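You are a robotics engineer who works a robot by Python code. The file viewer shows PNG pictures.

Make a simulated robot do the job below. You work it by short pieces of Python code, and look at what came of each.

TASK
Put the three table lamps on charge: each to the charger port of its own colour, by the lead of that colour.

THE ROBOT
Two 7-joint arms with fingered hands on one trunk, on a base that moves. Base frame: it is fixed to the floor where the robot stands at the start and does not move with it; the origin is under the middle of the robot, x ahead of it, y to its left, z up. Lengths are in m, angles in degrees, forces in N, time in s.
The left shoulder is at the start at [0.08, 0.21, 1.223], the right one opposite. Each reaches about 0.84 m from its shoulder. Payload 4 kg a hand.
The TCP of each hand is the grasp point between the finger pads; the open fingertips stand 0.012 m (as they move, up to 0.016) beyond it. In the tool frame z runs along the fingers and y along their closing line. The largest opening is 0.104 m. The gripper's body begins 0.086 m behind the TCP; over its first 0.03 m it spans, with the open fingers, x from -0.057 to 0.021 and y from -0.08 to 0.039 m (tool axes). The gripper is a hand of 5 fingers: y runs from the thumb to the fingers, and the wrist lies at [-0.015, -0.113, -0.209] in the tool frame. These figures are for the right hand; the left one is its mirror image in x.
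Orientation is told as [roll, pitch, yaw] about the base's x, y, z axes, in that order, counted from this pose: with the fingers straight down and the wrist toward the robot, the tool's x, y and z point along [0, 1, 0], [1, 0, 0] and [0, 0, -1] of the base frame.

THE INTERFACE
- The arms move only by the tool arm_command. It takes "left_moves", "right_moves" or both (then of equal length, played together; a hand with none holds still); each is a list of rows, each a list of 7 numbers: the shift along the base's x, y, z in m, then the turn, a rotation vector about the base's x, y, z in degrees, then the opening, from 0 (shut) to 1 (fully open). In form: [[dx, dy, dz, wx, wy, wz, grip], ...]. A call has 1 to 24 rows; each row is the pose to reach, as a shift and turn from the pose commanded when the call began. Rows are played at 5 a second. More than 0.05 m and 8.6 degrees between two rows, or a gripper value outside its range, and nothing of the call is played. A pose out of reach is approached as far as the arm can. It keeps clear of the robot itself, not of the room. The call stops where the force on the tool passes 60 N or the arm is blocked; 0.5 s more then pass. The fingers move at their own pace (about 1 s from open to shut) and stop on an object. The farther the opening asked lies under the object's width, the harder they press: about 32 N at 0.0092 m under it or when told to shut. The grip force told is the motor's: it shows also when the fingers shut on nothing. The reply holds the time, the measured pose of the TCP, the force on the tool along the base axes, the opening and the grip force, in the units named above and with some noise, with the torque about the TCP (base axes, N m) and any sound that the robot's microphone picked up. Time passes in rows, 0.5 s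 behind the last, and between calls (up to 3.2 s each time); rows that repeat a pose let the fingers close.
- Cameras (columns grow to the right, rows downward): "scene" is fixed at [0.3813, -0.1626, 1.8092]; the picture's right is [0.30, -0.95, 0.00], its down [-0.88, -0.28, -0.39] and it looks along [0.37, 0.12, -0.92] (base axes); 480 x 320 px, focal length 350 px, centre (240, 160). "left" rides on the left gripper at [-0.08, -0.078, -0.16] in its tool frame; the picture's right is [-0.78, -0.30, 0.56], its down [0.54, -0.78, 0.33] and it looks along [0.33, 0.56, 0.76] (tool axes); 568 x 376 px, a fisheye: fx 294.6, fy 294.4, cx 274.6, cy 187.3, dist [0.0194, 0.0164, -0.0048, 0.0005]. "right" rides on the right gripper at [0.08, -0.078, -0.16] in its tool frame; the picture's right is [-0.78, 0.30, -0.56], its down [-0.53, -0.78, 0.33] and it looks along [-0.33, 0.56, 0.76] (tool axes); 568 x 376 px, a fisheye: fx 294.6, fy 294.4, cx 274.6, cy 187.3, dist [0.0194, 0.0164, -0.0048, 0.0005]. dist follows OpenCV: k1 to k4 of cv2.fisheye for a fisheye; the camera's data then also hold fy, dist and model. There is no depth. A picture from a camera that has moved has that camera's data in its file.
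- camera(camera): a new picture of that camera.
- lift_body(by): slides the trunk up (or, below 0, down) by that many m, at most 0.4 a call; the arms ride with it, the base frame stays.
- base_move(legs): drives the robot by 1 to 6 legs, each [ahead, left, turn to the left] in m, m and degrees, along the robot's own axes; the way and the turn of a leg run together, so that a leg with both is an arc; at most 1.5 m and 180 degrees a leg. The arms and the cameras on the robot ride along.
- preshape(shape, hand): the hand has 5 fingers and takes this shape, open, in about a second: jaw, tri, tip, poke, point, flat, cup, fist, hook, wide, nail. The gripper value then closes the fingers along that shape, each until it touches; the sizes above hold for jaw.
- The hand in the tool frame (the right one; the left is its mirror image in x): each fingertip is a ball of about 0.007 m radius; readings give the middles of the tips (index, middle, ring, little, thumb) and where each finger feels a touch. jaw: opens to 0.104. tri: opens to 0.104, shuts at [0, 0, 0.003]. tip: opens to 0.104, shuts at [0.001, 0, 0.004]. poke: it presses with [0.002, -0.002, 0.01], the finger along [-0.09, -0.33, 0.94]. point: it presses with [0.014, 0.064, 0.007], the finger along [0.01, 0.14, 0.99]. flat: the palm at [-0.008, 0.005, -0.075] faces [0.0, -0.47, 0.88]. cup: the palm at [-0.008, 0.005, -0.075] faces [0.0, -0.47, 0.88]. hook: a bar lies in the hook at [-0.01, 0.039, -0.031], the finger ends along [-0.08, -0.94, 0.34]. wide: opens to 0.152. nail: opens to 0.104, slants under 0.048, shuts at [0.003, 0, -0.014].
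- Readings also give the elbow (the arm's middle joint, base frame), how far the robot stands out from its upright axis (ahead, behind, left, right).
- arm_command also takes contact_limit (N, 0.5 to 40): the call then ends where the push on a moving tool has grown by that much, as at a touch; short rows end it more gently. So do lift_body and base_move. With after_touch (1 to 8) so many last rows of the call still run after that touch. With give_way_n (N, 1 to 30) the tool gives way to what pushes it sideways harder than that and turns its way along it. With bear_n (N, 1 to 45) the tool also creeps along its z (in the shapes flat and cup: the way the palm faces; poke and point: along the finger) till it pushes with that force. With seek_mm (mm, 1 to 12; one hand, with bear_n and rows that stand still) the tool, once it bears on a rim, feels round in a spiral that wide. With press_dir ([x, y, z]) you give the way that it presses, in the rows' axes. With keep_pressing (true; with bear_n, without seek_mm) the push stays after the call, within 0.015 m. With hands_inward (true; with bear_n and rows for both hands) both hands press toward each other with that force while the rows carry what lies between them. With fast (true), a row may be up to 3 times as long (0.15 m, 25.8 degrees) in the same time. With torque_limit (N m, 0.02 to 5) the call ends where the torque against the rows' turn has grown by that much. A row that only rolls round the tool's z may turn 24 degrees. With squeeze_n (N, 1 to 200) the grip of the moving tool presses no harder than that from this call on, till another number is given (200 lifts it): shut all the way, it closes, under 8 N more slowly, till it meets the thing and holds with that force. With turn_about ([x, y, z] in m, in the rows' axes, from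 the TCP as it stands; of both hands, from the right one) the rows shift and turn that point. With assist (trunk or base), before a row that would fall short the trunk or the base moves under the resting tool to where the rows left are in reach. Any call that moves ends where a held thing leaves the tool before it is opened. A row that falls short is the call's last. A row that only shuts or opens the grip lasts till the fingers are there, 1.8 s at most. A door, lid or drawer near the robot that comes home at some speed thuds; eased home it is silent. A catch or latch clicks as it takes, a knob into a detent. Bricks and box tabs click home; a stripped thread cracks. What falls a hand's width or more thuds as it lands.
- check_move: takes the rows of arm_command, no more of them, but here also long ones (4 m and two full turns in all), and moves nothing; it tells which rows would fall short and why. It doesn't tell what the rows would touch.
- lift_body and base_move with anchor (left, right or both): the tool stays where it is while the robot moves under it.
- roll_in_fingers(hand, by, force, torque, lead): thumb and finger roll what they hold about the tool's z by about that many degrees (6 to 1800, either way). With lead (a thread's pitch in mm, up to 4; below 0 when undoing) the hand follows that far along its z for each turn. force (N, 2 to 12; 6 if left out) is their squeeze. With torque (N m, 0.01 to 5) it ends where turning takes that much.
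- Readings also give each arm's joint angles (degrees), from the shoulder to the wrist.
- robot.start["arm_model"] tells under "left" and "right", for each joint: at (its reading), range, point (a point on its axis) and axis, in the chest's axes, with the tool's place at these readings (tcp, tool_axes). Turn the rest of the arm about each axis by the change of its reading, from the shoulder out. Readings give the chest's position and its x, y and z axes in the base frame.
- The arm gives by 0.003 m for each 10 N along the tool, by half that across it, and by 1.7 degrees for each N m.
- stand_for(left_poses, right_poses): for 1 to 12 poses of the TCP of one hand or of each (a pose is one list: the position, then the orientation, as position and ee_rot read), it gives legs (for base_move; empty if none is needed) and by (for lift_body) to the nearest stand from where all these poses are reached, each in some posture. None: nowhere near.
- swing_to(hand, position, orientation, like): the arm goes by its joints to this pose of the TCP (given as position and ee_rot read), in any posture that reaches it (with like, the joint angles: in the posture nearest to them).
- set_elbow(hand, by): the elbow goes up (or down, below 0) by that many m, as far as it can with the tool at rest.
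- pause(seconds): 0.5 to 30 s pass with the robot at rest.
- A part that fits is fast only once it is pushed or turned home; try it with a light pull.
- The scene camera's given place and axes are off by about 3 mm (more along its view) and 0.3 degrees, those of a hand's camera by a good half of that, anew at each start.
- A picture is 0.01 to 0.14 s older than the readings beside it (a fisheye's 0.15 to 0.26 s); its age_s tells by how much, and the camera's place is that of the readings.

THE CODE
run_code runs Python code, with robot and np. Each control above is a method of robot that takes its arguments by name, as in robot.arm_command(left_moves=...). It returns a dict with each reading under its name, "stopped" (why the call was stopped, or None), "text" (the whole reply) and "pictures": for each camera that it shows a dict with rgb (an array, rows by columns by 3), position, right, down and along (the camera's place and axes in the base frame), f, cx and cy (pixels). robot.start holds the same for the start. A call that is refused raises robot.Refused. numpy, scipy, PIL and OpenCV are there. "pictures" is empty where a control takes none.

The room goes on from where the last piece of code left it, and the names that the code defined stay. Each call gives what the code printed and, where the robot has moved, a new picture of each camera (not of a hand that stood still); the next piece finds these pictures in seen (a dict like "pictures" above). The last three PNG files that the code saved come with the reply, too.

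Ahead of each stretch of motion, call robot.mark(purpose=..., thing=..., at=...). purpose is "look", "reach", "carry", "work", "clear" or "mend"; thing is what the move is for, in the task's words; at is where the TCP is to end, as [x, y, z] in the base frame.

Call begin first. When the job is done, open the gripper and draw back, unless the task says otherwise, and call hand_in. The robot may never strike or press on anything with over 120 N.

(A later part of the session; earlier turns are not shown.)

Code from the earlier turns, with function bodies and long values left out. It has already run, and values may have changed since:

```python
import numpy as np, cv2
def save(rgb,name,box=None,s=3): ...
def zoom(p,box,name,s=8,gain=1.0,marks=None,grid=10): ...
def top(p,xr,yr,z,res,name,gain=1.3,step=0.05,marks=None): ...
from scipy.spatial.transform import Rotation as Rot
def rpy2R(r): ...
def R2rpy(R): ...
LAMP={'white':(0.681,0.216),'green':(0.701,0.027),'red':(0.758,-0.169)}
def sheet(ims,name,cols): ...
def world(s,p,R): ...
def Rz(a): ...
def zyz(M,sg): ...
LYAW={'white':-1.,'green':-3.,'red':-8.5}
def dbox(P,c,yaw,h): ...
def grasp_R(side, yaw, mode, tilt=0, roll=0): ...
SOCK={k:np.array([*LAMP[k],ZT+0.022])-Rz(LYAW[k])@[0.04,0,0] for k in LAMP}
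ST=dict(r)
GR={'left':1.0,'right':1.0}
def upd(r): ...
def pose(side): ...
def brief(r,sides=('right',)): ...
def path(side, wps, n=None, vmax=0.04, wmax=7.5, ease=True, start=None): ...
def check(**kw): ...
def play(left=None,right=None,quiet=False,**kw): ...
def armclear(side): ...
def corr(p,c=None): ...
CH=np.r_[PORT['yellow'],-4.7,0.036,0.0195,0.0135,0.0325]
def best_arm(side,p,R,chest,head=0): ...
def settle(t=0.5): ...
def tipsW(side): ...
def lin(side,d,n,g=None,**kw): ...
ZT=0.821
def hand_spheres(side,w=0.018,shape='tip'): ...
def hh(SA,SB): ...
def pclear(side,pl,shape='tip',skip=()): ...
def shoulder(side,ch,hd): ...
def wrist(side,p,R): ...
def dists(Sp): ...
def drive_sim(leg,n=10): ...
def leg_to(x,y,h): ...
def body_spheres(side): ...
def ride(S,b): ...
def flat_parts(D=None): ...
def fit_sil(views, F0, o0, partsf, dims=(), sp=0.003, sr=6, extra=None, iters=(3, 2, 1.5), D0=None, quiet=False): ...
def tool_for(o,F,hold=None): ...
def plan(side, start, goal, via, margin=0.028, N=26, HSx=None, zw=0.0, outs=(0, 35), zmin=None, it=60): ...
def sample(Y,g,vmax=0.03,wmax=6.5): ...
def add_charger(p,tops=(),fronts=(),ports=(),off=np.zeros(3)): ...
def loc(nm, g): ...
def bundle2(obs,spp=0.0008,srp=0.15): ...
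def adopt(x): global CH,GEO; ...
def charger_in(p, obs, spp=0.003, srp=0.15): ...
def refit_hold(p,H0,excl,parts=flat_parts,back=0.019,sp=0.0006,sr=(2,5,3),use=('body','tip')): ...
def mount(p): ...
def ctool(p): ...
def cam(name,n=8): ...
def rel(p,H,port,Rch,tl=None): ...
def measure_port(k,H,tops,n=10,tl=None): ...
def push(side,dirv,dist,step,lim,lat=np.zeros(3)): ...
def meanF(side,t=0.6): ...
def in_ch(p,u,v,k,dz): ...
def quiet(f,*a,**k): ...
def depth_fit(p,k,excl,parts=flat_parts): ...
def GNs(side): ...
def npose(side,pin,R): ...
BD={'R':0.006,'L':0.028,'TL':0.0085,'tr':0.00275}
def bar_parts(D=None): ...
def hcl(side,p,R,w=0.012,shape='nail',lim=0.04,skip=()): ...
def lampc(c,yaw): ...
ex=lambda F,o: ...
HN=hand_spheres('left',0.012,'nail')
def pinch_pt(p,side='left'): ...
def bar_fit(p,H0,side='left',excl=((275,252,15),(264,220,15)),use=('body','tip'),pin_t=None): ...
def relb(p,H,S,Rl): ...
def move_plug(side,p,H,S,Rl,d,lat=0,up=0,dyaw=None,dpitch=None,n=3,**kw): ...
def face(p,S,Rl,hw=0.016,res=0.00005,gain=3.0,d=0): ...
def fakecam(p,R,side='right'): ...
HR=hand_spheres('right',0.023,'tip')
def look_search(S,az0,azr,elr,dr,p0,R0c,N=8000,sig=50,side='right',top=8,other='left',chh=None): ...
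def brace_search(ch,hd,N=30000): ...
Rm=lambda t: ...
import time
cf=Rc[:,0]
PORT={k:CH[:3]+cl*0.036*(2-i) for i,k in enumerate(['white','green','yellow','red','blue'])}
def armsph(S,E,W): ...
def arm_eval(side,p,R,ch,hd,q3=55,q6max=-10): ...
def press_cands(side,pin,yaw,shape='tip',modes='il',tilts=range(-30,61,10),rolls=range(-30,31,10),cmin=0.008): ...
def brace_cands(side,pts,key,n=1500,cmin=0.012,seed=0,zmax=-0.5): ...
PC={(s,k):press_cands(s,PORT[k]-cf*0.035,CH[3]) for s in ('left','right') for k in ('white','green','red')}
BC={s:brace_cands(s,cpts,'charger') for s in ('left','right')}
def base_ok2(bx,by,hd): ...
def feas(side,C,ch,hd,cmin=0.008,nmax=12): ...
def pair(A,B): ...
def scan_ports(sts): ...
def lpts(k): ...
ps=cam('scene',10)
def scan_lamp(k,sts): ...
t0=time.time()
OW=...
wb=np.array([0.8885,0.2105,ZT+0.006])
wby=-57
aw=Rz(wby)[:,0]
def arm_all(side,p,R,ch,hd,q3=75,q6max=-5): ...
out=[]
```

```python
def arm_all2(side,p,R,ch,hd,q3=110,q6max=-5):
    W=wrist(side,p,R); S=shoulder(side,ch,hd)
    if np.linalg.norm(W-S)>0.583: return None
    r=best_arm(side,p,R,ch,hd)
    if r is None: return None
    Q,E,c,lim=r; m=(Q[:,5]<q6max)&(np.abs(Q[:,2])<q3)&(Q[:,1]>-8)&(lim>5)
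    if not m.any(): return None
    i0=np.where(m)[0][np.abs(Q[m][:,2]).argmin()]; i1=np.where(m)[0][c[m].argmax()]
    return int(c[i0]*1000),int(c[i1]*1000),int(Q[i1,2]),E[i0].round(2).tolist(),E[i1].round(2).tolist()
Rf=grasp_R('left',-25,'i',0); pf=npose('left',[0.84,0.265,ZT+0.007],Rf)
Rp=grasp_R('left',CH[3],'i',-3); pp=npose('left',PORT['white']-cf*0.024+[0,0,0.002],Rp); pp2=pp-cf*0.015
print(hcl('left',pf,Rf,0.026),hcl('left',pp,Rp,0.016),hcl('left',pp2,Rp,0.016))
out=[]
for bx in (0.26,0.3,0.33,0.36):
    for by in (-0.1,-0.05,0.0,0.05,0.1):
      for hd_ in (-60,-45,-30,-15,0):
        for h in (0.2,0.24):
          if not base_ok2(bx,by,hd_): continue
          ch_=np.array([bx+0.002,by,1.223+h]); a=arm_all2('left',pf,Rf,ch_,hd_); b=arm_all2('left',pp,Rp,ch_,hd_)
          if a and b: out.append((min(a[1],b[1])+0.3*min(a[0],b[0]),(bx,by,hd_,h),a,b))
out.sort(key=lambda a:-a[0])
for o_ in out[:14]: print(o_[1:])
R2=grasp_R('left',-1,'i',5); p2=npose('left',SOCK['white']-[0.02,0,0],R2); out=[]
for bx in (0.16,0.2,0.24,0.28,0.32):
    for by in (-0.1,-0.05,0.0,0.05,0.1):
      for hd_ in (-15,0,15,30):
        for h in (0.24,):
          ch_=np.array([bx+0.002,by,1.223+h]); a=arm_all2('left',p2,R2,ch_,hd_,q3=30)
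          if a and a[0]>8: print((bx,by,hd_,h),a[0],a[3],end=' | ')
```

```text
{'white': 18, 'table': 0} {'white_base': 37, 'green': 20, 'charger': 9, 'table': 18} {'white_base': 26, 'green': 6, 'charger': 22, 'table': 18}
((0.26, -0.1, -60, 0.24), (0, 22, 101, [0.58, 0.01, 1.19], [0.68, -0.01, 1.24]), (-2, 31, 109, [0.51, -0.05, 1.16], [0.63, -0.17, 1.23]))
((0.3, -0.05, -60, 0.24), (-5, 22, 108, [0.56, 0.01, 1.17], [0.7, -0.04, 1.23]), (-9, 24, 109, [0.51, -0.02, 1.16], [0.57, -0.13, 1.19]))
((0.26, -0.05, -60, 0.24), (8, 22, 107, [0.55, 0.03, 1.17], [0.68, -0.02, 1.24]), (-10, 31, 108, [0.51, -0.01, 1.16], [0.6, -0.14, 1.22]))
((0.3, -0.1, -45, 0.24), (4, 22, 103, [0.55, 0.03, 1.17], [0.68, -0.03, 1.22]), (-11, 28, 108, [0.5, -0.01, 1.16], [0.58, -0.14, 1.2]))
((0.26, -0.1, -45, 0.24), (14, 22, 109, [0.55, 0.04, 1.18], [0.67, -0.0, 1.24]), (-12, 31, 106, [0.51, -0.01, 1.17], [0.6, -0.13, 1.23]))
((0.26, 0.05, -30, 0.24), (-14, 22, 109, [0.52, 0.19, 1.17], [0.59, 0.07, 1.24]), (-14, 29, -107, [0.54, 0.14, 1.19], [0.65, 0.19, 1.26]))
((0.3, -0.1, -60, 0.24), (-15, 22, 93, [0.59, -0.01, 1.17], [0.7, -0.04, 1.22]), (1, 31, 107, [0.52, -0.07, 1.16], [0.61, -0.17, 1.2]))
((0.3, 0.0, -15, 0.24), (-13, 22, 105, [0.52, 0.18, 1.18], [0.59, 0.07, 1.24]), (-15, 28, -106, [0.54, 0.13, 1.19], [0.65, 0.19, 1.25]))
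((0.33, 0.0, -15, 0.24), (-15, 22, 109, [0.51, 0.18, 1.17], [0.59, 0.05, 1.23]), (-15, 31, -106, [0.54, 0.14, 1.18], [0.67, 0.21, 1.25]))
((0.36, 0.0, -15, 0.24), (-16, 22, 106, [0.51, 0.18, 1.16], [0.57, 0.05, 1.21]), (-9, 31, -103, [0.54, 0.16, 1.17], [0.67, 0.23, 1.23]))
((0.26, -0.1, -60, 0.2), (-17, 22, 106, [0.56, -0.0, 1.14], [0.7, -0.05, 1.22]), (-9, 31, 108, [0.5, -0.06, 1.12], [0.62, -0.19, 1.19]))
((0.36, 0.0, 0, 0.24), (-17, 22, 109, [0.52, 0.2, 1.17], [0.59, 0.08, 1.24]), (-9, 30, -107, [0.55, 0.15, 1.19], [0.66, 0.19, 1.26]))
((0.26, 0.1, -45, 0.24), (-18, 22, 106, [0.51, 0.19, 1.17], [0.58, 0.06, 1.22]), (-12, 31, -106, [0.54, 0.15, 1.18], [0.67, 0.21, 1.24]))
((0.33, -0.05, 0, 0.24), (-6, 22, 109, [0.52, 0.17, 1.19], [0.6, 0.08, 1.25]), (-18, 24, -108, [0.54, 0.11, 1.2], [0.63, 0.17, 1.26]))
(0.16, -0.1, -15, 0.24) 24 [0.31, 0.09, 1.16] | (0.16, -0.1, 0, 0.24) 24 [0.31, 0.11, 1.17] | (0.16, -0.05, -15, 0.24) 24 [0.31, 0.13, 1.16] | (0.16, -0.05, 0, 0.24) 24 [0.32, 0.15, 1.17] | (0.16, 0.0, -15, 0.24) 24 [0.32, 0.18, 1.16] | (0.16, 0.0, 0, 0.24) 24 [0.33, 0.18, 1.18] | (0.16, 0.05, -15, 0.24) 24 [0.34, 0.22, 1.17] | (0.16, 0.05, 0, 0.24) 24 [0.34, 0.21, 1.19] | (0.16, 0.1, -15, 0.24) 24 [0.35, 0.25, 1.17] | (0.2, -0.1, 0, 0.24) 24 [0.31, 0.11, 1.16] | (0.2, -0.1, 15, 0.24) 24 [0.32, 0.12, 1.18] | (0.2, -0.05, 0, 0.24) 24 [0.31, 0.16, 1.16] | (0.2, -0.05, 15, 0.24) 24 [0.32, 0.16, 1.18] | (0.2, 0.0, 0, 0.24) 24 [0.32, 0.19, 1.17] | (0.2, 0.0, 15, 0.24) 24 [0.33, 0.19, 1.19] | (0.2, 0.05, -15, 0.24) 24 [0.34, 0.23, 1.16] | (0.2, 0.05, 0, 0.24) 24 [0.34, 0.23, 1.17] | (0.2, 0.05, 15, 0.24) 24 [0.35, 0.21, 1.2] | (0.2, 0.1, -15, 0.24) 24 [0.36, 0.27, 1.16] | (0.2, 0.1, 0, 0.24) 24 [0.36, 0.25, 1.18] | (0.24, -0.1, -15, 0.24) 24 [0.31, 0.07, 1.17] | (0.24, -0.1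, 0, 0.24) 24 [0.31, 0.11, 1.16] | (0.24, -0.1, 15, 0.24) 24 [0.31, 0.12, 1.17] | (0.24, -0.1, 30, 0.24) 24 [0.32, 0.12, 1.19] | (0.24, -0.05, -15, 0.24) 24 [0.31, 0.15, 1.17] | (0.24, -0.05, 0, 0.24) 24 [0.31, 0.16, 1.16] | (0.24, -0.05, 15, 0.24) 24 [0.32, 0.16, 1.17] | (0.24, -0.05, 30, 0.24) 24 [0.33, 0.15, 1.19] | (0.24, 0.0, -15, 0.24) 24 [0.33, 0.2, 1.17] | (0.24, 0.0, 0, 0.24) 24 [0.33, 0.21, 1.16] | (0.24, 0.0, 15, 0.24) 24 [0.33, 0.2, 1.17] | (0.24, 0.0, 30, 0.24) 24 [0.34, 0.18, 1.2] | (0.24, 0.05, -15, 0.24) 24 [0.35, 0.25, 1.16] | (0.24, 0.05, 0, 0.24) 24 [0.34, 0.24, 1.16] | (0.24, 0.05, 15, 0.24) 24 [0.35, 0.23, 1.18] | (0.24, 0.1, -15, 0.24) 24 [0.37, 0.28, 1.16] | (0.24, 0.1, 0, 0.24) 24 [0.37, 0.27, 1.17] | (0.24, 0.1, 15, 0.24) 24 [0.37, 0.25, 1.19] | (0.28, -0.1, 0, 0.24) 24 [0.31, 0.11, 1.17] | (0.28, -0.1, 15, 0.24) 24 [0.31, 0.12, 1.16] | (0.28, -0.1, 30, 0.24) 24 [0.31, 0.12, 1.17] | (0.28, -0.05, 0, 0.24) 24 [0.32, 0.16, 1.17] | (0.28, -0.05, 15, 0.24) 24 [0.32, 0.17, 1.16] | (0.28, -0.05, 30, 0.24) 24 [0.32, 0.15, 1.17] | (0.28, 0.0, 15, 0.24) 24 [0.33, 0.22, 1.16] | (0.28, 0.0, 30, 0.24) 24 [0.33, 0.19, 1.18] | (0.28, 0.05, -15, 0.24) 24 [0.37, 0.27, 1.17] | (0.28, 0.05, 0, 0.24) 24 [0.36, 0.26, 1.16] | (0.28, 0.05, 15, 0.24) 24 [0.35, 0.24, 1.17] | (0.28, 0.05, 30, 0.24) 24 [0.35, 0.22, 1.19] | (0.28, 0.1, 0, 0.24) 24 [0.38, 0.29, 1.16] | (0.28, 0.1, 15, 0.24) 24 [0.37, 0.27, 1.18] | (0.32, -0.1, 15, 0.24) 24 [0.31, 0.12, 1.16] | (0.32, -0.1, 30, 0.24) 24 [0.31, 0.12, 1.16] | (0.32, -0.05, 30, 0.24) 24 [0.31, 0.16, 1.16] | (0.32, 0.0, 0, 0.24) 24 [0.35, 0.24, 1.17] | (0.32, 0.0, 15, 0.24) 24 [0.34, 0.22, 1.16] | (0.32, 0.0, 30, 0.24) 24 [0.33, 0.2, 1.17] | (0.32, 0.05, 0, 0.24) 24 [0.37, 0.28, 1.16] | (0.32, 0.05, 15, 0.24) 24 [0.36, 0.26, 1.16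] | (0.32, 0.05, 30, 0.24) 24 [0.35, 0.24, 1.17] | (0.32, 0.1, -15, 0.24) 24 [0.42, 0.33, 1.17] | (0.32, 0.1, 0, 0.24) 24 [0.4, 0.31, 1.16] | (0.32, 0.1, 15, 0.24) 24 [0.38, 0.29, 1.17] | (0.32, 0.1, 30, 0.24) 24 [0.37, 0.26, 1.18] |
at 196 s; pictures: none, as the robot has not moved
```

```python
pl0,Rl0=pose('left'); pr0,Rr0=pose('right')
Rwb=grasp_R('left',wby,'i',2); print(R2rpy(Rwb))
gL=(np.array([0.785,-0.005,1.0]),Rwb)
HN2=hand_spheres('left',0.02,'nail')
s1=(pl0+[-0.008,0,0.022],Rl0)
Y=plan('left',s1,gL,[(np.array([0.665,-0.14,0.90]),rpy2R([20,3,-55])),(np.array([0.67,-0.09,0.96]),rpy2R([8,0,0])),(np.array([0.73,-0.04,1.0]),rpy2R([0,0,28]))],HSx=HN2,margin=0.03)
plL=[(pl0+[-0.001,0,0.0],Rl0,0.16),(pl0+[-0.003,0,0.007],Rl0,0.18),(s1[0],Rl0,0.2)]+sample(Y,[0.2,0.22],wmax=7,vmax=0.035); pclear('left',plL,'nail')
gR=(np.array([0.50,-0.41,0.97]),rpy2R([-20,10,80]))
s2=(pr0+[-0.004,-0.025,0.025],Rr0)
Y2=plan('right',s2,gR,[(np.array([0.72,-0.31,0.93]),rpy2R([25,35,-30])),(np.array([0.6,-0.38,0.96]),rpy2R([0,20,30]))],HSx=HR,margin=0.04)
def resample(Y,N,g):
    R=Rot.from_euler('xyz',Y[:,3:],degrees=True); ds=np.maximum(np.linalg.norm(np.diff(Y[:,:3],axis=0),axis=1)/0.035,np.degrees((R[1:]*R[:-1].inv()).magnitude())/7); s=np.r_[0,np.cumsum(ds+1e-9)]
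    u=np.linspace(0,1,N+1)[1:]; u=u-0.25*np.sin(2*np.pi*u)/(2*np.pi); Z=np.stack([np.interp(u*s[-1],s,Y[:,i]) for i in range(6)],1); g=np.interp(u,np.linspace(0,1,len(g)),g)
    return [(z[:3],rpy2R(z[3:]),float(gg)) for z,gg in zip(Z,g)]
plR=[(pr0+[0,-0.002,0.008],Rr0,0.0),(s2[0],Rr0,0.03)]+resample(Y2,len(plL)-2,[0.03,0.2,0.22]); pclear('right',plR)
print([int(hh(world(HN2,a[0],a[1]),world(HR,b[0],b[1]))[0]*1000) for a,b in zip(plL,plR)])
def steps(pl,side):
    P=np.array([pose(side)[0]]+[a[0] for a in pl]); R=Rot.from_matrix([pose(side)[1]]+[a[1] for a in pl]); print(side,len(pl),'max step',np.linalg.norm(np.diff(P,axis=0),axis=1).max().round(3),np.degrees((R[1:]*R[:-1].inv()).magnitude()).max().round(1))
steps(plL,'left'); steps(plR,'right'); check(left=plL[::2]+[plL[-1]],right=plR[::2]+[plR[-1]])
print(np.array([a[0] for a in plL]).round(3)[::3])
```

```text
[-2.  0. 33.]
left 25 14:table 21:table 36:table 38:red 35:red 33:red 30:red 29:red 31:red 36:red 40:red 38:red 32:red 29:red 29:green 29:green 30:green 33:green 37:green 41:green 44:green 46:green 47:green 49:green 50:green
right 25 -3:red_bas 18:red_bas 24:red_bas 30:red_bas 38:red_bas 45:red_bas 54:red_bas 63:red_bas 70:red 71:red 78:red 82:red 85:red 91:red 97:table 101:table 106:table 110:table 115:table 119:table 122:table 126:table 129:table 132:table 135:table
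[50, 58, 57, 62, 68, 77, 82, 91, 107, 128, 153, 153, 149, 111, 88, 94, 128, 159, 183, 209, 231, 256, 282, 308, 333]
left 25 max step 0.016 7.8
right 25 max step 0.029 9.0
every row is in reach
left fingertips at the last pose, as now bent (base frame): [[0.791, -0.007, 1.013], [0.776, 0.0, 1.058], [0.764, 0.012, 1.064], [0.757, 0.022, 1.069], [0.777, -0.013, 1.016]]
right fingertips at the last pose, as now bent (base frame): [[0.492, -0.411, 0.962], [0.486, -0.402, 1.016], [0.497, -0.405, 1.029], [0.506, -0.406, 1.039], [0.499, -0.419, 0.964]]
[[ 0.686 -0.155  0.834]
 [ 0.676 -0.146  0.861]
 [ 0.671 -0.117  0.882]
 [ 0.67  -0.086  0.91 ]
 [ 0.681 -0.06   0.943]
 [ 0.709 -0.044  0.968]
 [ 0.742 -0.034  0.983]
 [ 0.767 -0.022  0.993]
 [ 0.785 -0.005  1.   ]]
at 196 s; pictures: scene
```

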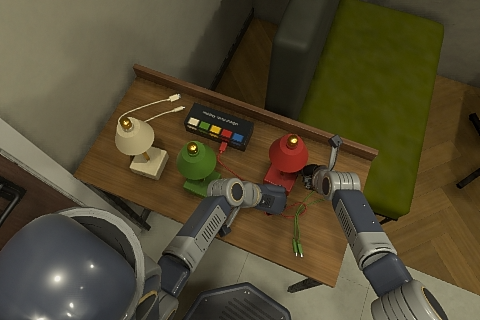

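```python
gR=(np.array([0.50,-0.41,0.97]),rpy2R([-15,15,62]))
Y2=plan('right',s2,gR,[(np.array([0.72,-0.31,0.93]),rpy2R([25,35,-30])),(np.array([0.6,-0.38,0.96]),rpy2R([0,22,20]))],HSx=HR,margin=0.04)
plL=[(pl0+[-0.001,0,0.0],Rl0,0.17),(pl0+[-0.003,0,0.007],Rl0,0.18),(s1[0],Rl0,0.2)]+resample(Y,21,[0.2,0.22])
plR=[(pr0+[0,-0.002,0.009],Rr0,0.0),(s2[0],Rr0,0.03)]+resample(Y2,22,[0.03,0.2,0.22]); steps(plL,'left'); steps(plR,'right')
robot.mark(purpose='clear',thing='red lamp and its plug',at=[float(x) for x in gL[0]])
r=play(left=plL,right=plR); settle()
ps=cam('scene',8); pl1=cam('left',6); pr1=cam('right',6); armclear('left'); armclear('right')
top(ps,(0.54,0.88),(-0.40,0.0),0.826,0.0004,'t.png')
```

```text
left 24 max step 0.016 7.9
right 24 max step 0.028 8.3
stopped: None t 201.8
  left [0.7823, -0.0074, 1.0006] [-1.6, 0.3, 32.8] F [-0.9, 0.2, 0.7] T [0.01, 0.04, -0.01] w 0.0226 gf 0.1 
   q [22.9, 10.5, -15.5, 93.0, -20.4, -74.1, 42.7] E [0.3917, -0.0048, 1.123]
  right [0.4948, -0.4116, 0.9623] [-15.6, 14.4, 62.0] F [-0.5, 0.3, 0.3] T [0.02, -0.03, -0.02] w 0.0232 gf 0.0 
   q [66.3, 57.6, -133.0, 113.0, 28.7, -46.7, -9.8] E [0.2634, -0.6789, 1.2754]
  # left joints allow a turn about the tool's z of: [210.0, -150.0]
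  # right joints allow a turn about the tool's z of: [30.0, -220.0]
left arm {}
left hand {'green': 48}
right arm {}
right hand {}
at 202 s; pictures: scene, right, left, t.png
```

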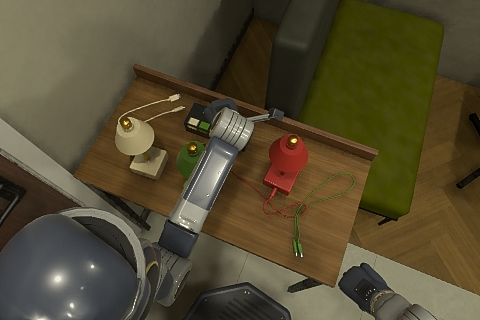

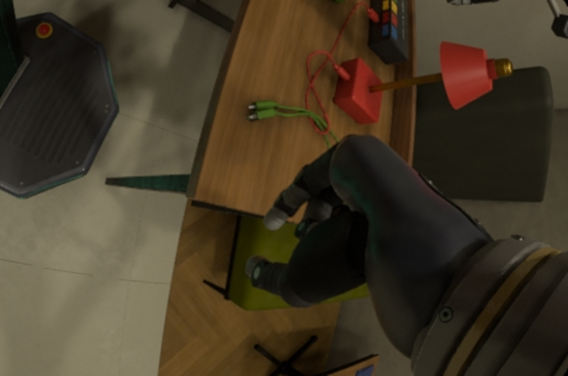

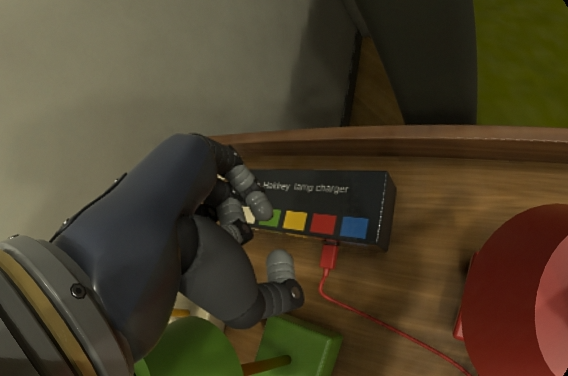

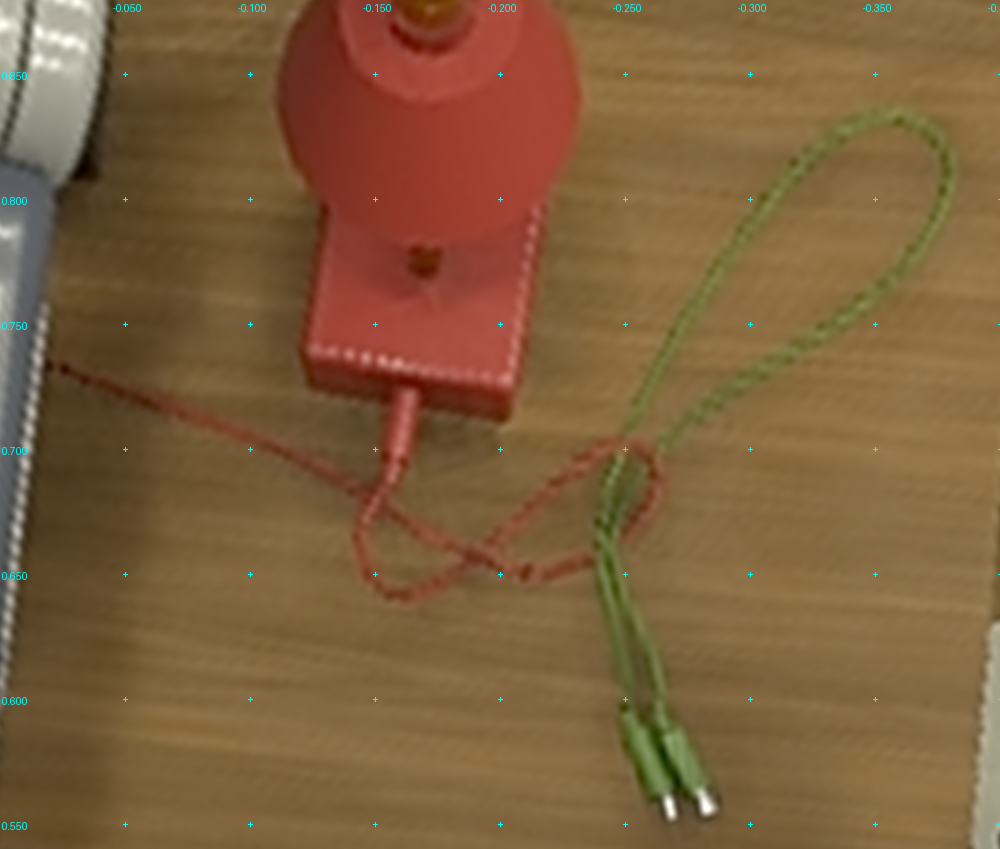

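```python
leg=leg_to(0.30,-0.10,-24); print(leg)
SLb=body_spheres('left'); SRb=body_spheres('right'); SLb[:,2]+=0.038; SRb[:,2]+=0.038
print([ (int(min(v.min() for v in dists(ride(SLb,b)).values())*1000),int(min(v.min() for v in dists(ride(SRb,b)).values())*1000)) for b in drive_sim(leg,5)])
robot.mark(purpose='reach',thing='white lead, lamp plug',at=[0.886,0.214,0.815])
r=upd(robot.lift_body(by=0.038)); print(r['stopped'],r['chest position'],r['trunk travel left (down, up)'])
r=upd(robot.base_move(legs=[leg])); brief(r,('left','right')); print(r['robot x, y, heading'],r['chest position'])
```

```text
[0.044303369745164106, 0.11707629333020951, -8.6]
[(61, 164), (80, 164), (94, 164), (102, 164), (92, 164), (85, 164)]
None [0.2253, -0.1958, 1.4603] [-0.835, 0.005]
stopped: None t 205.3
  left [0.8863, 0.0014, 1.0376] [-2.0, 0.2, 24.1] F [-0.8, 0.3, 0.2] T [-0.02, -0.01, 0.02] w 0.0226 gf 0.0 
   q [24.1, 10.2, -16.8, 93.3, -20.1, -73.9, 42.8] E [0.4967, 0.0622, 1.164]
  right [0.5423, -0.3521, 1.0016] [-15.5, 14.6, 53.3] F [0.0, 0.6, -0.2] T [0.0, 0.02, -0.03] w 0.0232 gf 0.1 
   q [65.8, 57.9, -133.0, 113.1, 28.7, -46.8, -9.1] E [0.2748, -0.5902, 1.3125]
[0.3032, -0.1035, -24.5] [0.3061, -0.1016, 1.4593]
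at 205 s; pictures: scene, right, left
```

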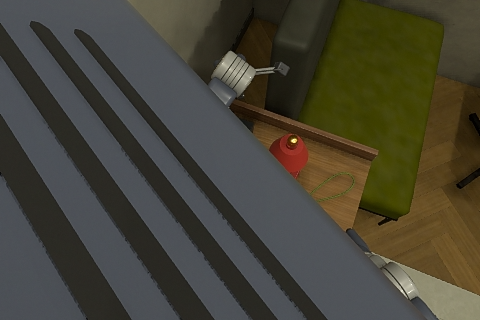

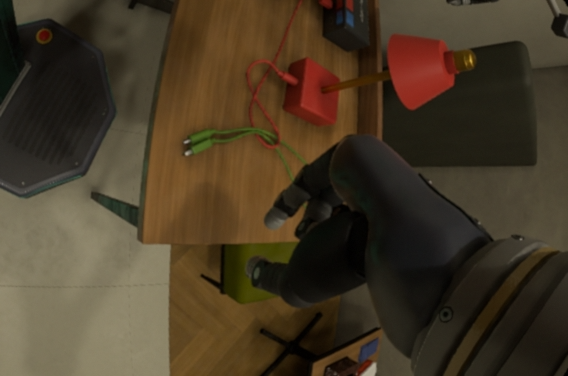

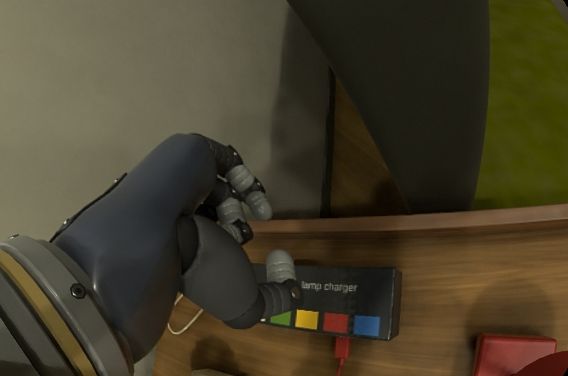

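```python
Rwb=grasp_R('left',wby,'i',0); pg=npose('left',wb-aw*0.004,Rwb)
pl=path('left',[(pg+[0.003,-0.06,0.15],Rwb,0.22),(pg+[0,0,0.06],Rwb,0.22)],vmax=0.04); pclear('left',pl,'nail'); check(left=pl+[(pg,Rwb,0.22)])
ch=np.array(ST['chest position']);hd=ST['robot x, y, heading'][2]
def swivel(side,p,R,q6max=-3):
    ch=np.array(ST['chest position']);hd=ST['robot x, y, heading'][2]
    Q,E,c,lim=best_arm(side,p,R,ch,hd); m=(Q[:,5]<q6max)&(Q[:,1]>-12)&(np.abs(Q[:,2])<120)&(np.abs(Q[:,0])<107)&(Q[:,1]<90); i=np.where(m)[0]; i=i[np.argsort(Q[i,2])][::3]
    print([(int(Q[j,2]),int(c[j]*1000),E[j].round(2).tolist()) for j in i])
swivel('left',pg,Rwb); swivel('left',pg+[0,0,0.06],Rwb)
```

```text
left 9 130:green 123:green 116:green 109:green 100:charger 76:charger 55:charger 42:charger 34:charger
every row is in reach
left fingertips at the last pose, as now bent (base frame): [[0.9, 0.223, 0.828], [0.875, 0.221, 0.862], [0.864, 0.233, 0.869], [0.857, 0.242, 0.876], [0.869, 0.203, 0.829]]
[(-116, -1, [0.59, 0.23, 1.25]), (-104, -7, [0.57, 0.22, 1.23]), (-91, -8, [0.55, 0.2, 1.21]), (-76, -4, [0.53, 0.18, 1.19]), (-58, 0, [0.53, 0.15, 1.18]), (-35, 6, [0.53, 0.12, 1.17]), (-7, 15, [0.53, 0.09, 1.17]), (21, 18, [0.54, 0.06, 1.17]), (47, 6, [0.56, 0.04, 1.18]), (67, -1, [0.58, 0.02, 1.19]), (84, 1, [0.6, 0.0, 1.2]), (98, 12, [0.63, -0.0, 1.22]), (110, 27, [0.65, -0.0, 1.24])]
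[(-119, 26, [0.57, 0.27, 1.27]), (-108, 15, [0.54, 0.25, 1.24]), (-97, 8, [0.52, 0.23, 1.22]), (-85, 8, [0.51, 0.2, 1.2]), (-68, 14, [0.5, 0.16, 1.18]), (-43, 24, [0.5, 0.12, 1.17]), (-3, 33, [0.51, 0.08, 1.16]), (38, 23, [0.52, 0.04, 1.17]), (65, 13, [0.55, 0.0, 1.18]), (83, 13, [0.58, -0.02, 1.19]), (96, 24, [0.61, -0.04, 1.21]), (107, 41, [0.64, -0.05, 1.24]), (117, 47, [0.67, -0.04, 1.27])]
at 205 s; pictures: scene
```

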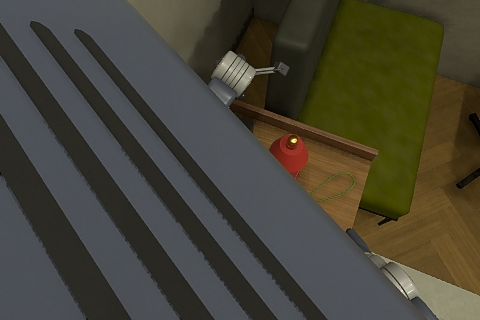

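```python
pl=path('left',[(pg+[0.002,-0.05,0.14],Rwb,0.22),(pg+[0,0,0.05],Rwb,0.21)],vmax=0.035); pclear('left',pl,'nail')
r=play(left=pl); settle(); armclear('left')
p1=cam('left',8); save(p1['rgb'],'l.png',s=2)
Fb=Rz(wby); ob=wb+aw*0.0135
F,o,D,ims=fit_sil([(p1,('body',),())],Fb,ob,bar_parts,D0=BD,sp=0.004,sr=8,extra=lambda F,o:np.r_[(o[2]-ZT-0.006)/0.0005,F[2,0]/0.02,F[2,1]/0.01],iters=(6,4,2,1.5))
print(o,np.degrees(np.arctan2(F[1,0],F[0,0]))); ims[0].save('a.png')
```

```text
left 10 130:green 123:green 117:green 110:green 104:green 85:charger 64:charger 47:charger 35:charger 30:charger
stopped: None t 207.7
  left [0.8819, 0.216, 0.8662] [0.0, -0.1, 32.9] F [0.3, 0.8, -0.7] T [0.0, -0.01, -0.03] w 0.0226 gf 0.1 
   q [44.1, 12.8, -0.6, 56.5, -14.6, -33.8, 23.2] E [0.5056, 0.0736, 1.1629]
  # left joints allow a turn about the tool's z of: [90.0, -80.0]
left arm {'white': 28, 'green': 43}
left hand {'white': 39, 'charger': 38, 'table': 34, 'rail': 35}
d [-1.9 -1.  -0.2  0.  -0.3  7.1] sd [0.3 0.4 0.5 0.6 1.1 0.9] {}
[0.894  0.1982 0.8268] -49.863721700740236
at 208 s; pictures: scene, left, l.png, a.png
```

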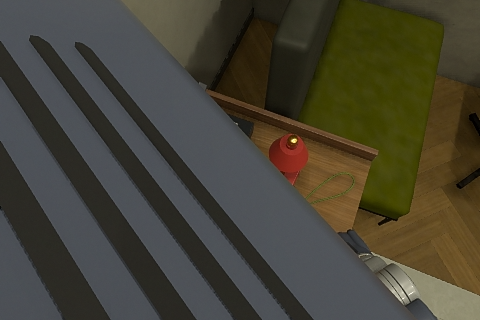

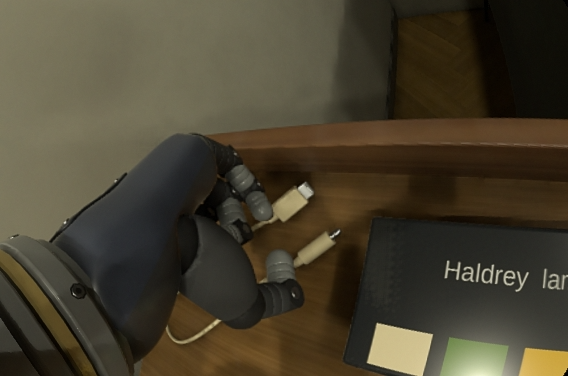

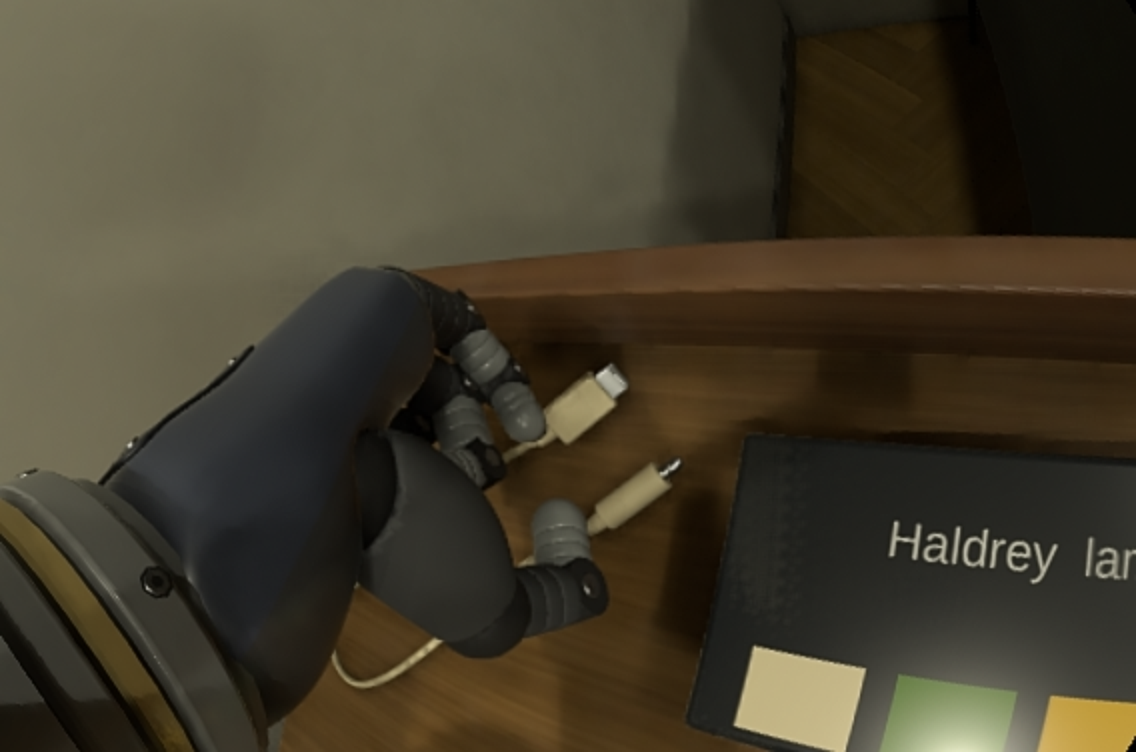

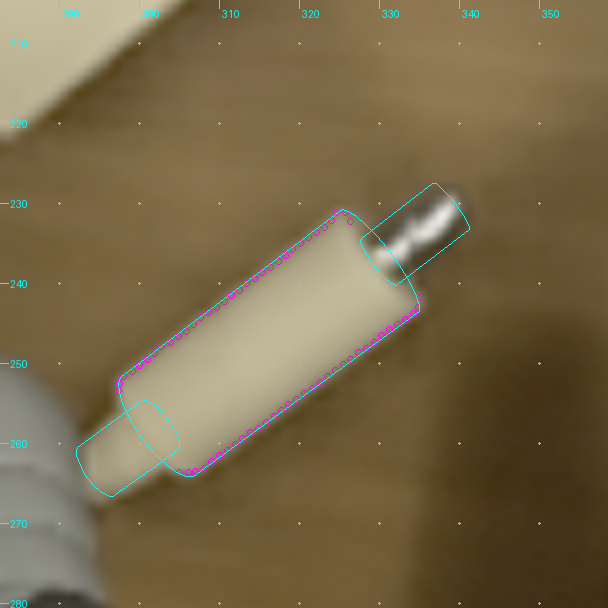

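```python
oWB=o.copy(); wby=-51; aw=Rz(wby)[:,0]
Ff0=Rz(-50); of0=np.array([0.932,0.229,ZT+0.0047])
Ff,of,D,ims=fit_sil([(p1,('body','tip'),((262,205,14),))],Ff0,of0,flat_parts,sp=0.005,sr=8,extra=lambda F,o:np.r_[(o[2]-ZT-0.0047)/0.0005,F[2,0]/0.02,F[2,1]/0.02],iters=(6,4,2,1.5)); print(of,np.degrees(np.arctan2(Ff[1,0],Ff[0,0]))); ims[0].save('a.png')
Rg=grasp_R('left',wby,'i',2); pin=oWB-aw*0.0165; mid=np.array([-0.0021,0.0005,-0.0137])
tgt=np.array([pin[0],pin[1],ZT+0.011])-Rg@mid
print(hcl('left',tgt-[0,0,0.004],Rg,0.021)); swivel('left',tgt-[0,0,0.004],Rg)
Sp=world(hand_spheres('left',0.021,'nail'),tgt-[0,0,0.004],Rg); print('flat',(dbox(Sp[:,:3],of-Ff[:,0]*0.0135,-50,np.array([0.0135,0.0082,0.0047]))-Sp[:,3]).min())
```

```text
d [-3.1  1.4  0.   0.1 -0.   0. ] sd [0.3 0.4 0.5 1.1 1.1 1. ] {}
[0.9289 0.2304 0.8257] -49.98510728882159
{'white': 27, 'charger': 12, 'table': 0, 'rail': 19}
[(-116, 1, [0.59, 0.23, 1.24]), (-104, -3, [0.57, 0.22, 1.23]), (-91, -2, [0.55, 0.2, 1.21]), (-76, 0, [0.53, 0.17, 1.19]), (-57, 5, [0.52, 0.15, 1.18]), (-34, 13, [0.52, 0.12, 1.17]), (-5, 21, [0.53, 0.08, 1.17]), (25, 13, [0.54, 0.05, 1.17]), (50, 1, [0.56, 0.03, 1.18]), (70, -5, [0.58, 0.01, 1.19]), (86, -1, [0.6, -0.01, 1.2]), (100, 9, [0.63, -0.01, 1.22]), (112, 24, [0.65, -0.01, 1.24])]
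flat -0.0003269075688083229
at 208 s; pictures: a.png
```

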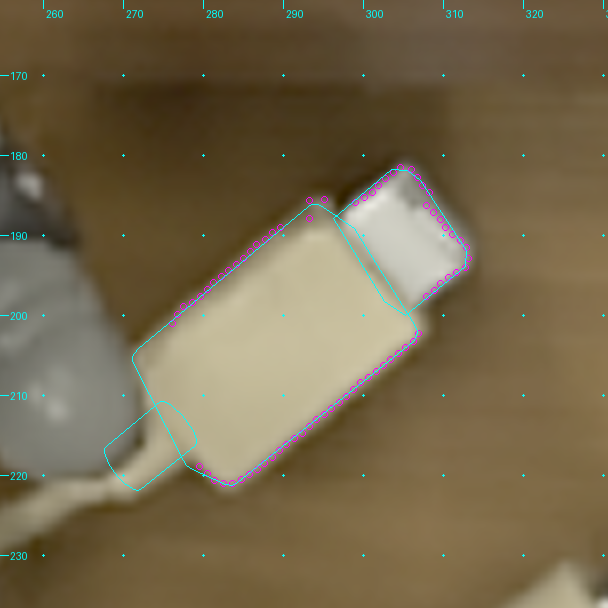

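```python
def nail_down(side,tgt,Rg,g,n=5):
    pl=path(side,[(tgt+[0,0,0.012],Rg,g),(tgt,Rg,g)],n=n)
    r=play(**{side:pl},contact_limit=4,quiet=True); print(r['stopped'],tipsW(side)[[0,4]].round(4).tolist())
    r=upd(robot.arm_command(**{side+'_moves':[[0,0,0,0,0,0,g]]*4},bear_n=3,press_dir=[0,0,-1])); GR[side]=g; brief(r,(side,)); print(tipsW(side)[[0,4]].round(4).tolist())
tgt2=tgt-Rg[:,1]*0.001
nail_down('left',tgt2,Rg,0.2); armclear('left')
p2=cam('left',4); zoom(p2,(220,150,380,300),'a.png',6,1.6)
```

```text
None [[0.8981, 0.2211, 0.8304], [0.8706, 0.1979, 0.8324]]
stopped: None t 211.7
  left [0.8838, 0.2097, 0.8139] [-1.8, -0.1, 38.9] F [-0.6, 0.8, 2.3] T [0.03, 0.0, 0.03] w 0.0222 gf 0.2 
   q [40.5, 17.6, 2.0, 39.5, -28.9, -24.1, 44.2] E [0.5302, 0.0755, 1.1688]
  # left_mean force: [-0.12, -0.03, 0.36]
  # left_touch: [[-0.0059, 0.0145, -0.0069], -, -, -, [-0.0014, -0.0188, -0.0062]]
  # right_mean force: [0.09, -0.35, -0.18]
  # left joints allow a turn about the tool's z of: [0.0, -50.0]
[[0.8994, 0.2192, 0.8277], [0.8719, 0.1961, 0.8295]]
left arm {'white': 20, 'green': 25}
left hand {'white': 30, 'charger': 12, 'table': -18, 'rail': 24}
at 212 s; pictures: scene, left, a.png
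```

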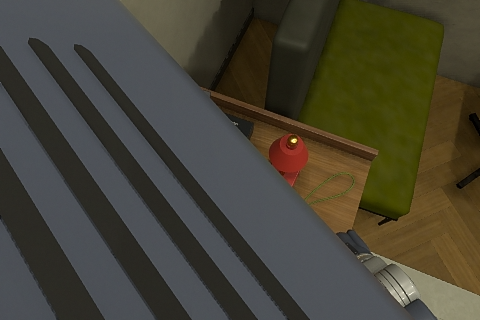

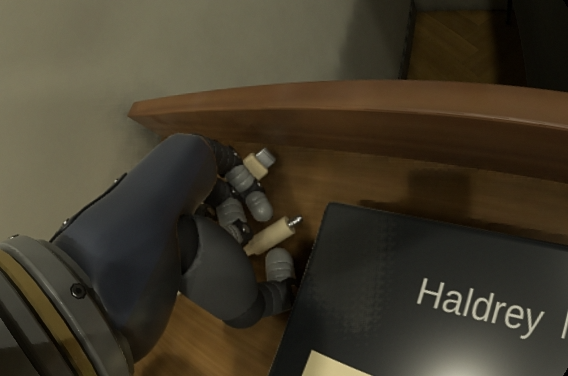

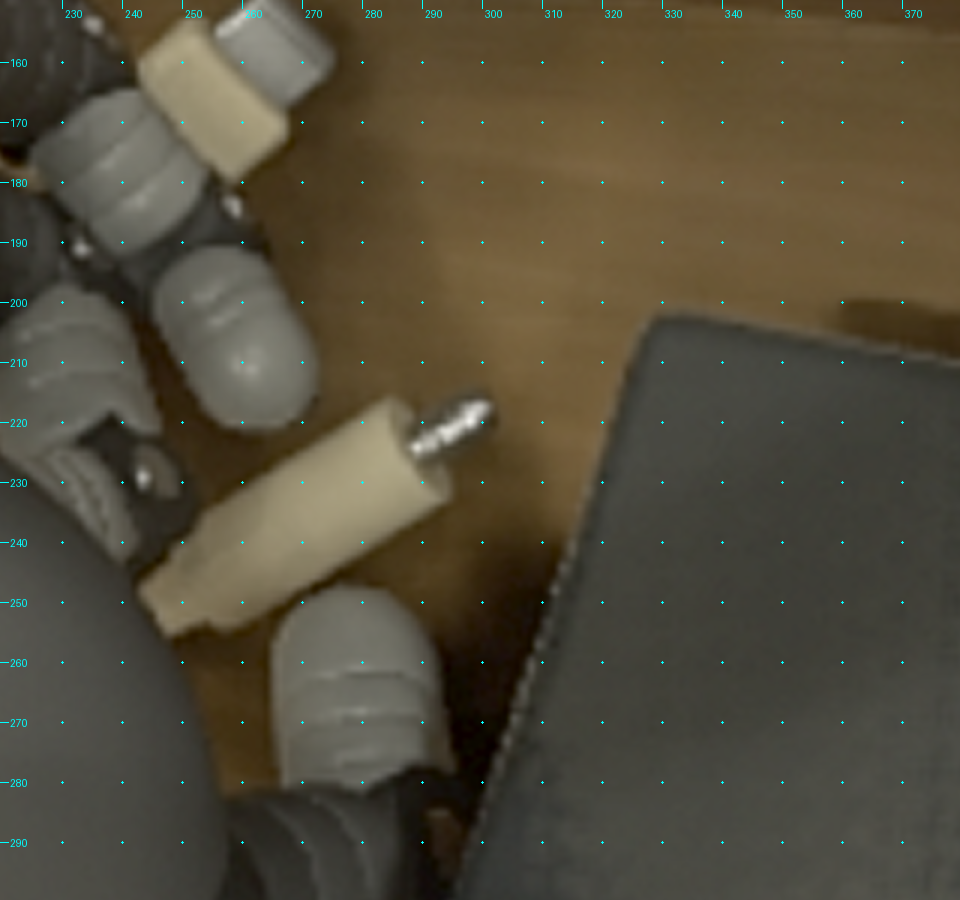

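```python
r=upd(robot.arm_command(left_moves=[[0,0,0,0,0,0,0.2],[0,0,0,0,0,0,0],[0,0,0,0,0,0,0]],bear_n=3,press_dir=[0,0,-1],squeeze_n=5)); GR['left']=0; brief(r,('left',))
robot.mark(purpose='carry',thing='white lead, lamp plug',at=[0.605,0.218,0.831])
r=lin('left',[0,0,0.024],3,g=0,squeeze_n=8); brief(r,('left',)); settle()
p2=cam('left',8)
sheet([zoom(p2,(220,150,380,300),None,5,1.6),top(corr(p1),(0.70,0.96),(0.15,0.42),0.823,0.00035,None,2.0)],'a.png',2)
```

```text
stopped: None t 213.3
  left [0.8842, 0.21, 0.8134] [-1.8, -0.1, 38.9] F [-0.3, 0.5, 1.5] T [-0.01, -0.09, -0.01] w 0.0102 gf 4.9 
   q [40.6, 17.7, 2.1, 39.3, -29.0, -24.0, 44.2] E [0.5308, 0.0743, 1.1687]
  # left_mean force: [0.22, 0.49, 2.92]
  # left_touch: [[-0.0046, 0.0095, -0.0107], -, -, -, [-0.0023, -0.0075, -0.0155]]
  # right_mean force: [0.17, -0.24, -0.11]
  # left joints allow a turn about the tool's z of: [0.0, -50.0]
stopped: None t 214.6
  left [0.8823, 0.2096, 0.8363] [-1.7, 0.0, 38.9] F [-0.6, 0.3, -0.5] T [0.01, 0.0, 0.01] w 0.0065 gf 7.9 
   q [40.5, 14.8, 1.6, 48.0, -23.9, -29.3, 39.0] E [0.5151, 0.0736, 1.1648]
  # left_touch: [[-0.004, 0.0033, -0.0151], -, -, -, [-0.0031, -0.0075, -0.0145]]
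  # left joints allow a turn about the tool's z of: [0.0, -60.0]
at 215 s; pictures: scene, left, a.png
```

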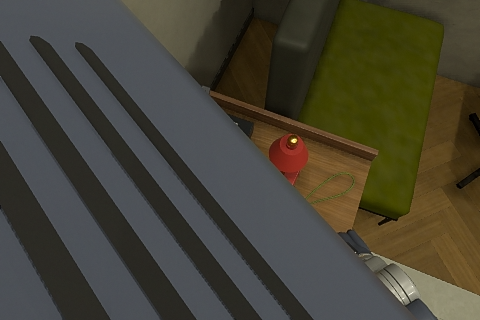

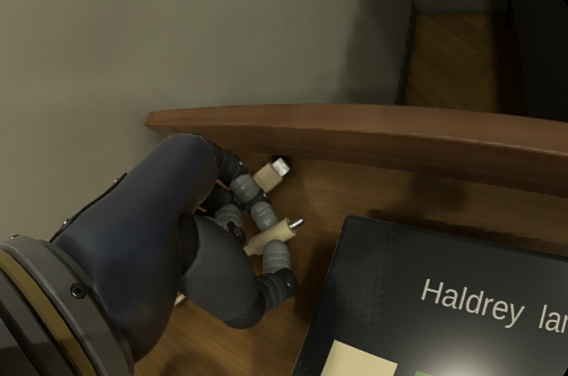

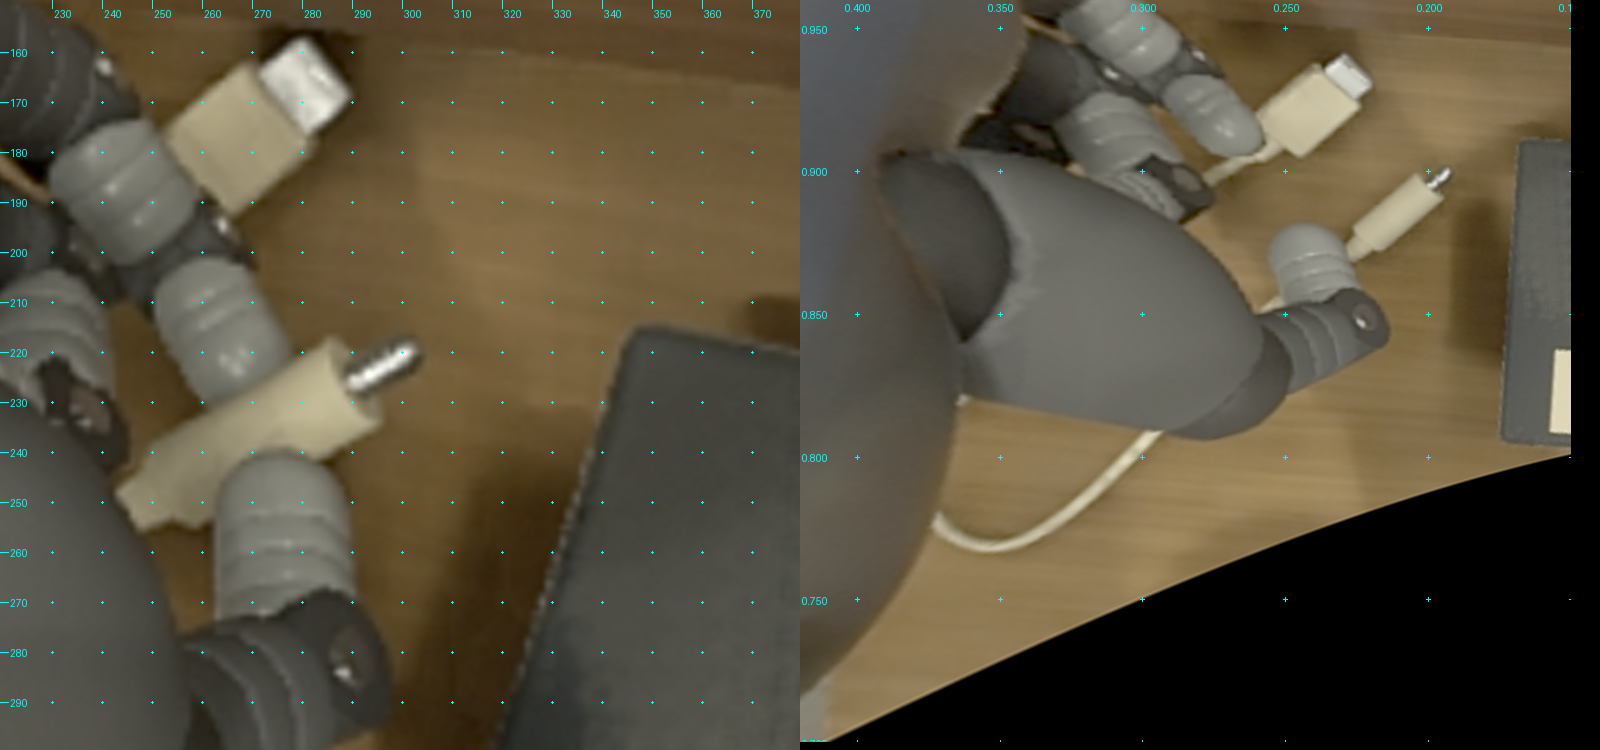

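```python
pt,Rt=p2['tool']; F0=Rt@Rg.T@Rz(-50); pinB=pt+Rt@np.array([-0.0033,-0.0015,-0.0135]); o0=pinB+F0[:,0]*0.016
ex=lambda F,o:np.r_[np.cross(F[:,0],pinB-o)/0.001,Rot.from_matrix(F0.T@F).as_rotvec(degrees=True)[0]/0.5]
BD['R']=0.0058
F,o,D,ims=fit_sil([(p2,('body',),((275,252,15),(262,218,15)))],F0,o0,bar_parts,D0=BD,sp=0.004,sr=8,extra=ex,iters=(3,2,1.5)); ims[0].save('a.png')
HB=(Rt.T@F,Rt.T@(o-pt)); print(HB,(o-pinB)@F,F[:,0])
Rl=Rz(LYAW['white']); ax=Rl[:,0]; Sw=SOCK['white']
goal=tool_for(Sw-ax*0.026+[0,0,0.002],Rl,HB); print(goal[0],R2rpy(goal[1]),hcl('left',*goal))
via=[(np.array([0.86,0.24,0.97]),rpy2R([0,0,45])),(np.array([0.72,0.33,1.02]),rpy2R([0,0,60])),(np.array([0.56,0.31,1.02]),rpy2R([0,0,80])),(np.array([0.57,0.23,0.90]),rpy2R([-2,0,88]))]
Y=plan('left',pose('left'),goal,via,HSx=HN,zmin=0.835,margin=0.03,outs=(-15,0,25),it=0+1); pl=sample(Y,0.0,wmax=6,vmax=0.035); pclear('left',pl,'nail')
print(np.array([p+R@HB[1] for p,R,g in pl]).round(3)[::2]); print(len(pl)); check(left=pl[:24])
```

```text
d [-0.4  1.1 -0.2 -0.   2.9 -0.2] sd [0.4 0.7 1.4 0.5 3.9 2.1] {}
(array([[-0.9962,  0.0148, -0.0861],
       [ 0.0148,  0.9999,  0.0009],
       [ 0.0861, -0.0004, -0.9963]]), array([-0.0181, -0.0009, -0.0128])) [0.0149 0.0004 0.0006] [ 0.6389 -0.7672 -0.056 ]
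[0.5946 0.2194 0.8315] [-4.9409 -0.0523 88.1519] {'white': 14, 'white_base': 29, 'green': 20, 'table': 17}
left 20 26:charger 39:charger 45:white 47:white 46:white 42:white 34:white 27:white 14:white 13:white 25:white 39:white 46:white 37:white 30:white 25:white 22:white 20:white 17:white 14:white
[[0.889 0.2   0.87 ]
 [0.877 0.213 0.912]
 [0.854 0.233 0.956]
 [0.812 0.262 0.996]
 [0.749 0.292 1.019]
 [0.674 0.308 1.028]
 [0.61  0.291 1.006]
 [0.591 0.258 0.956]
 [0.595 0.235 0.907]
 [0.605 0.222 0.865]]
20
every row is in reach
left fingertips at the last pose, as now bent (base frame): [[0.598, 0.23, 0.845], [0.582, 0.219, 0.889], [0.564, 0.216, 0.893], [0.552, 0.216, 0.897], [0.596, 0.208, 0.846]]
at 215 s; pictures: scene, a.png
```

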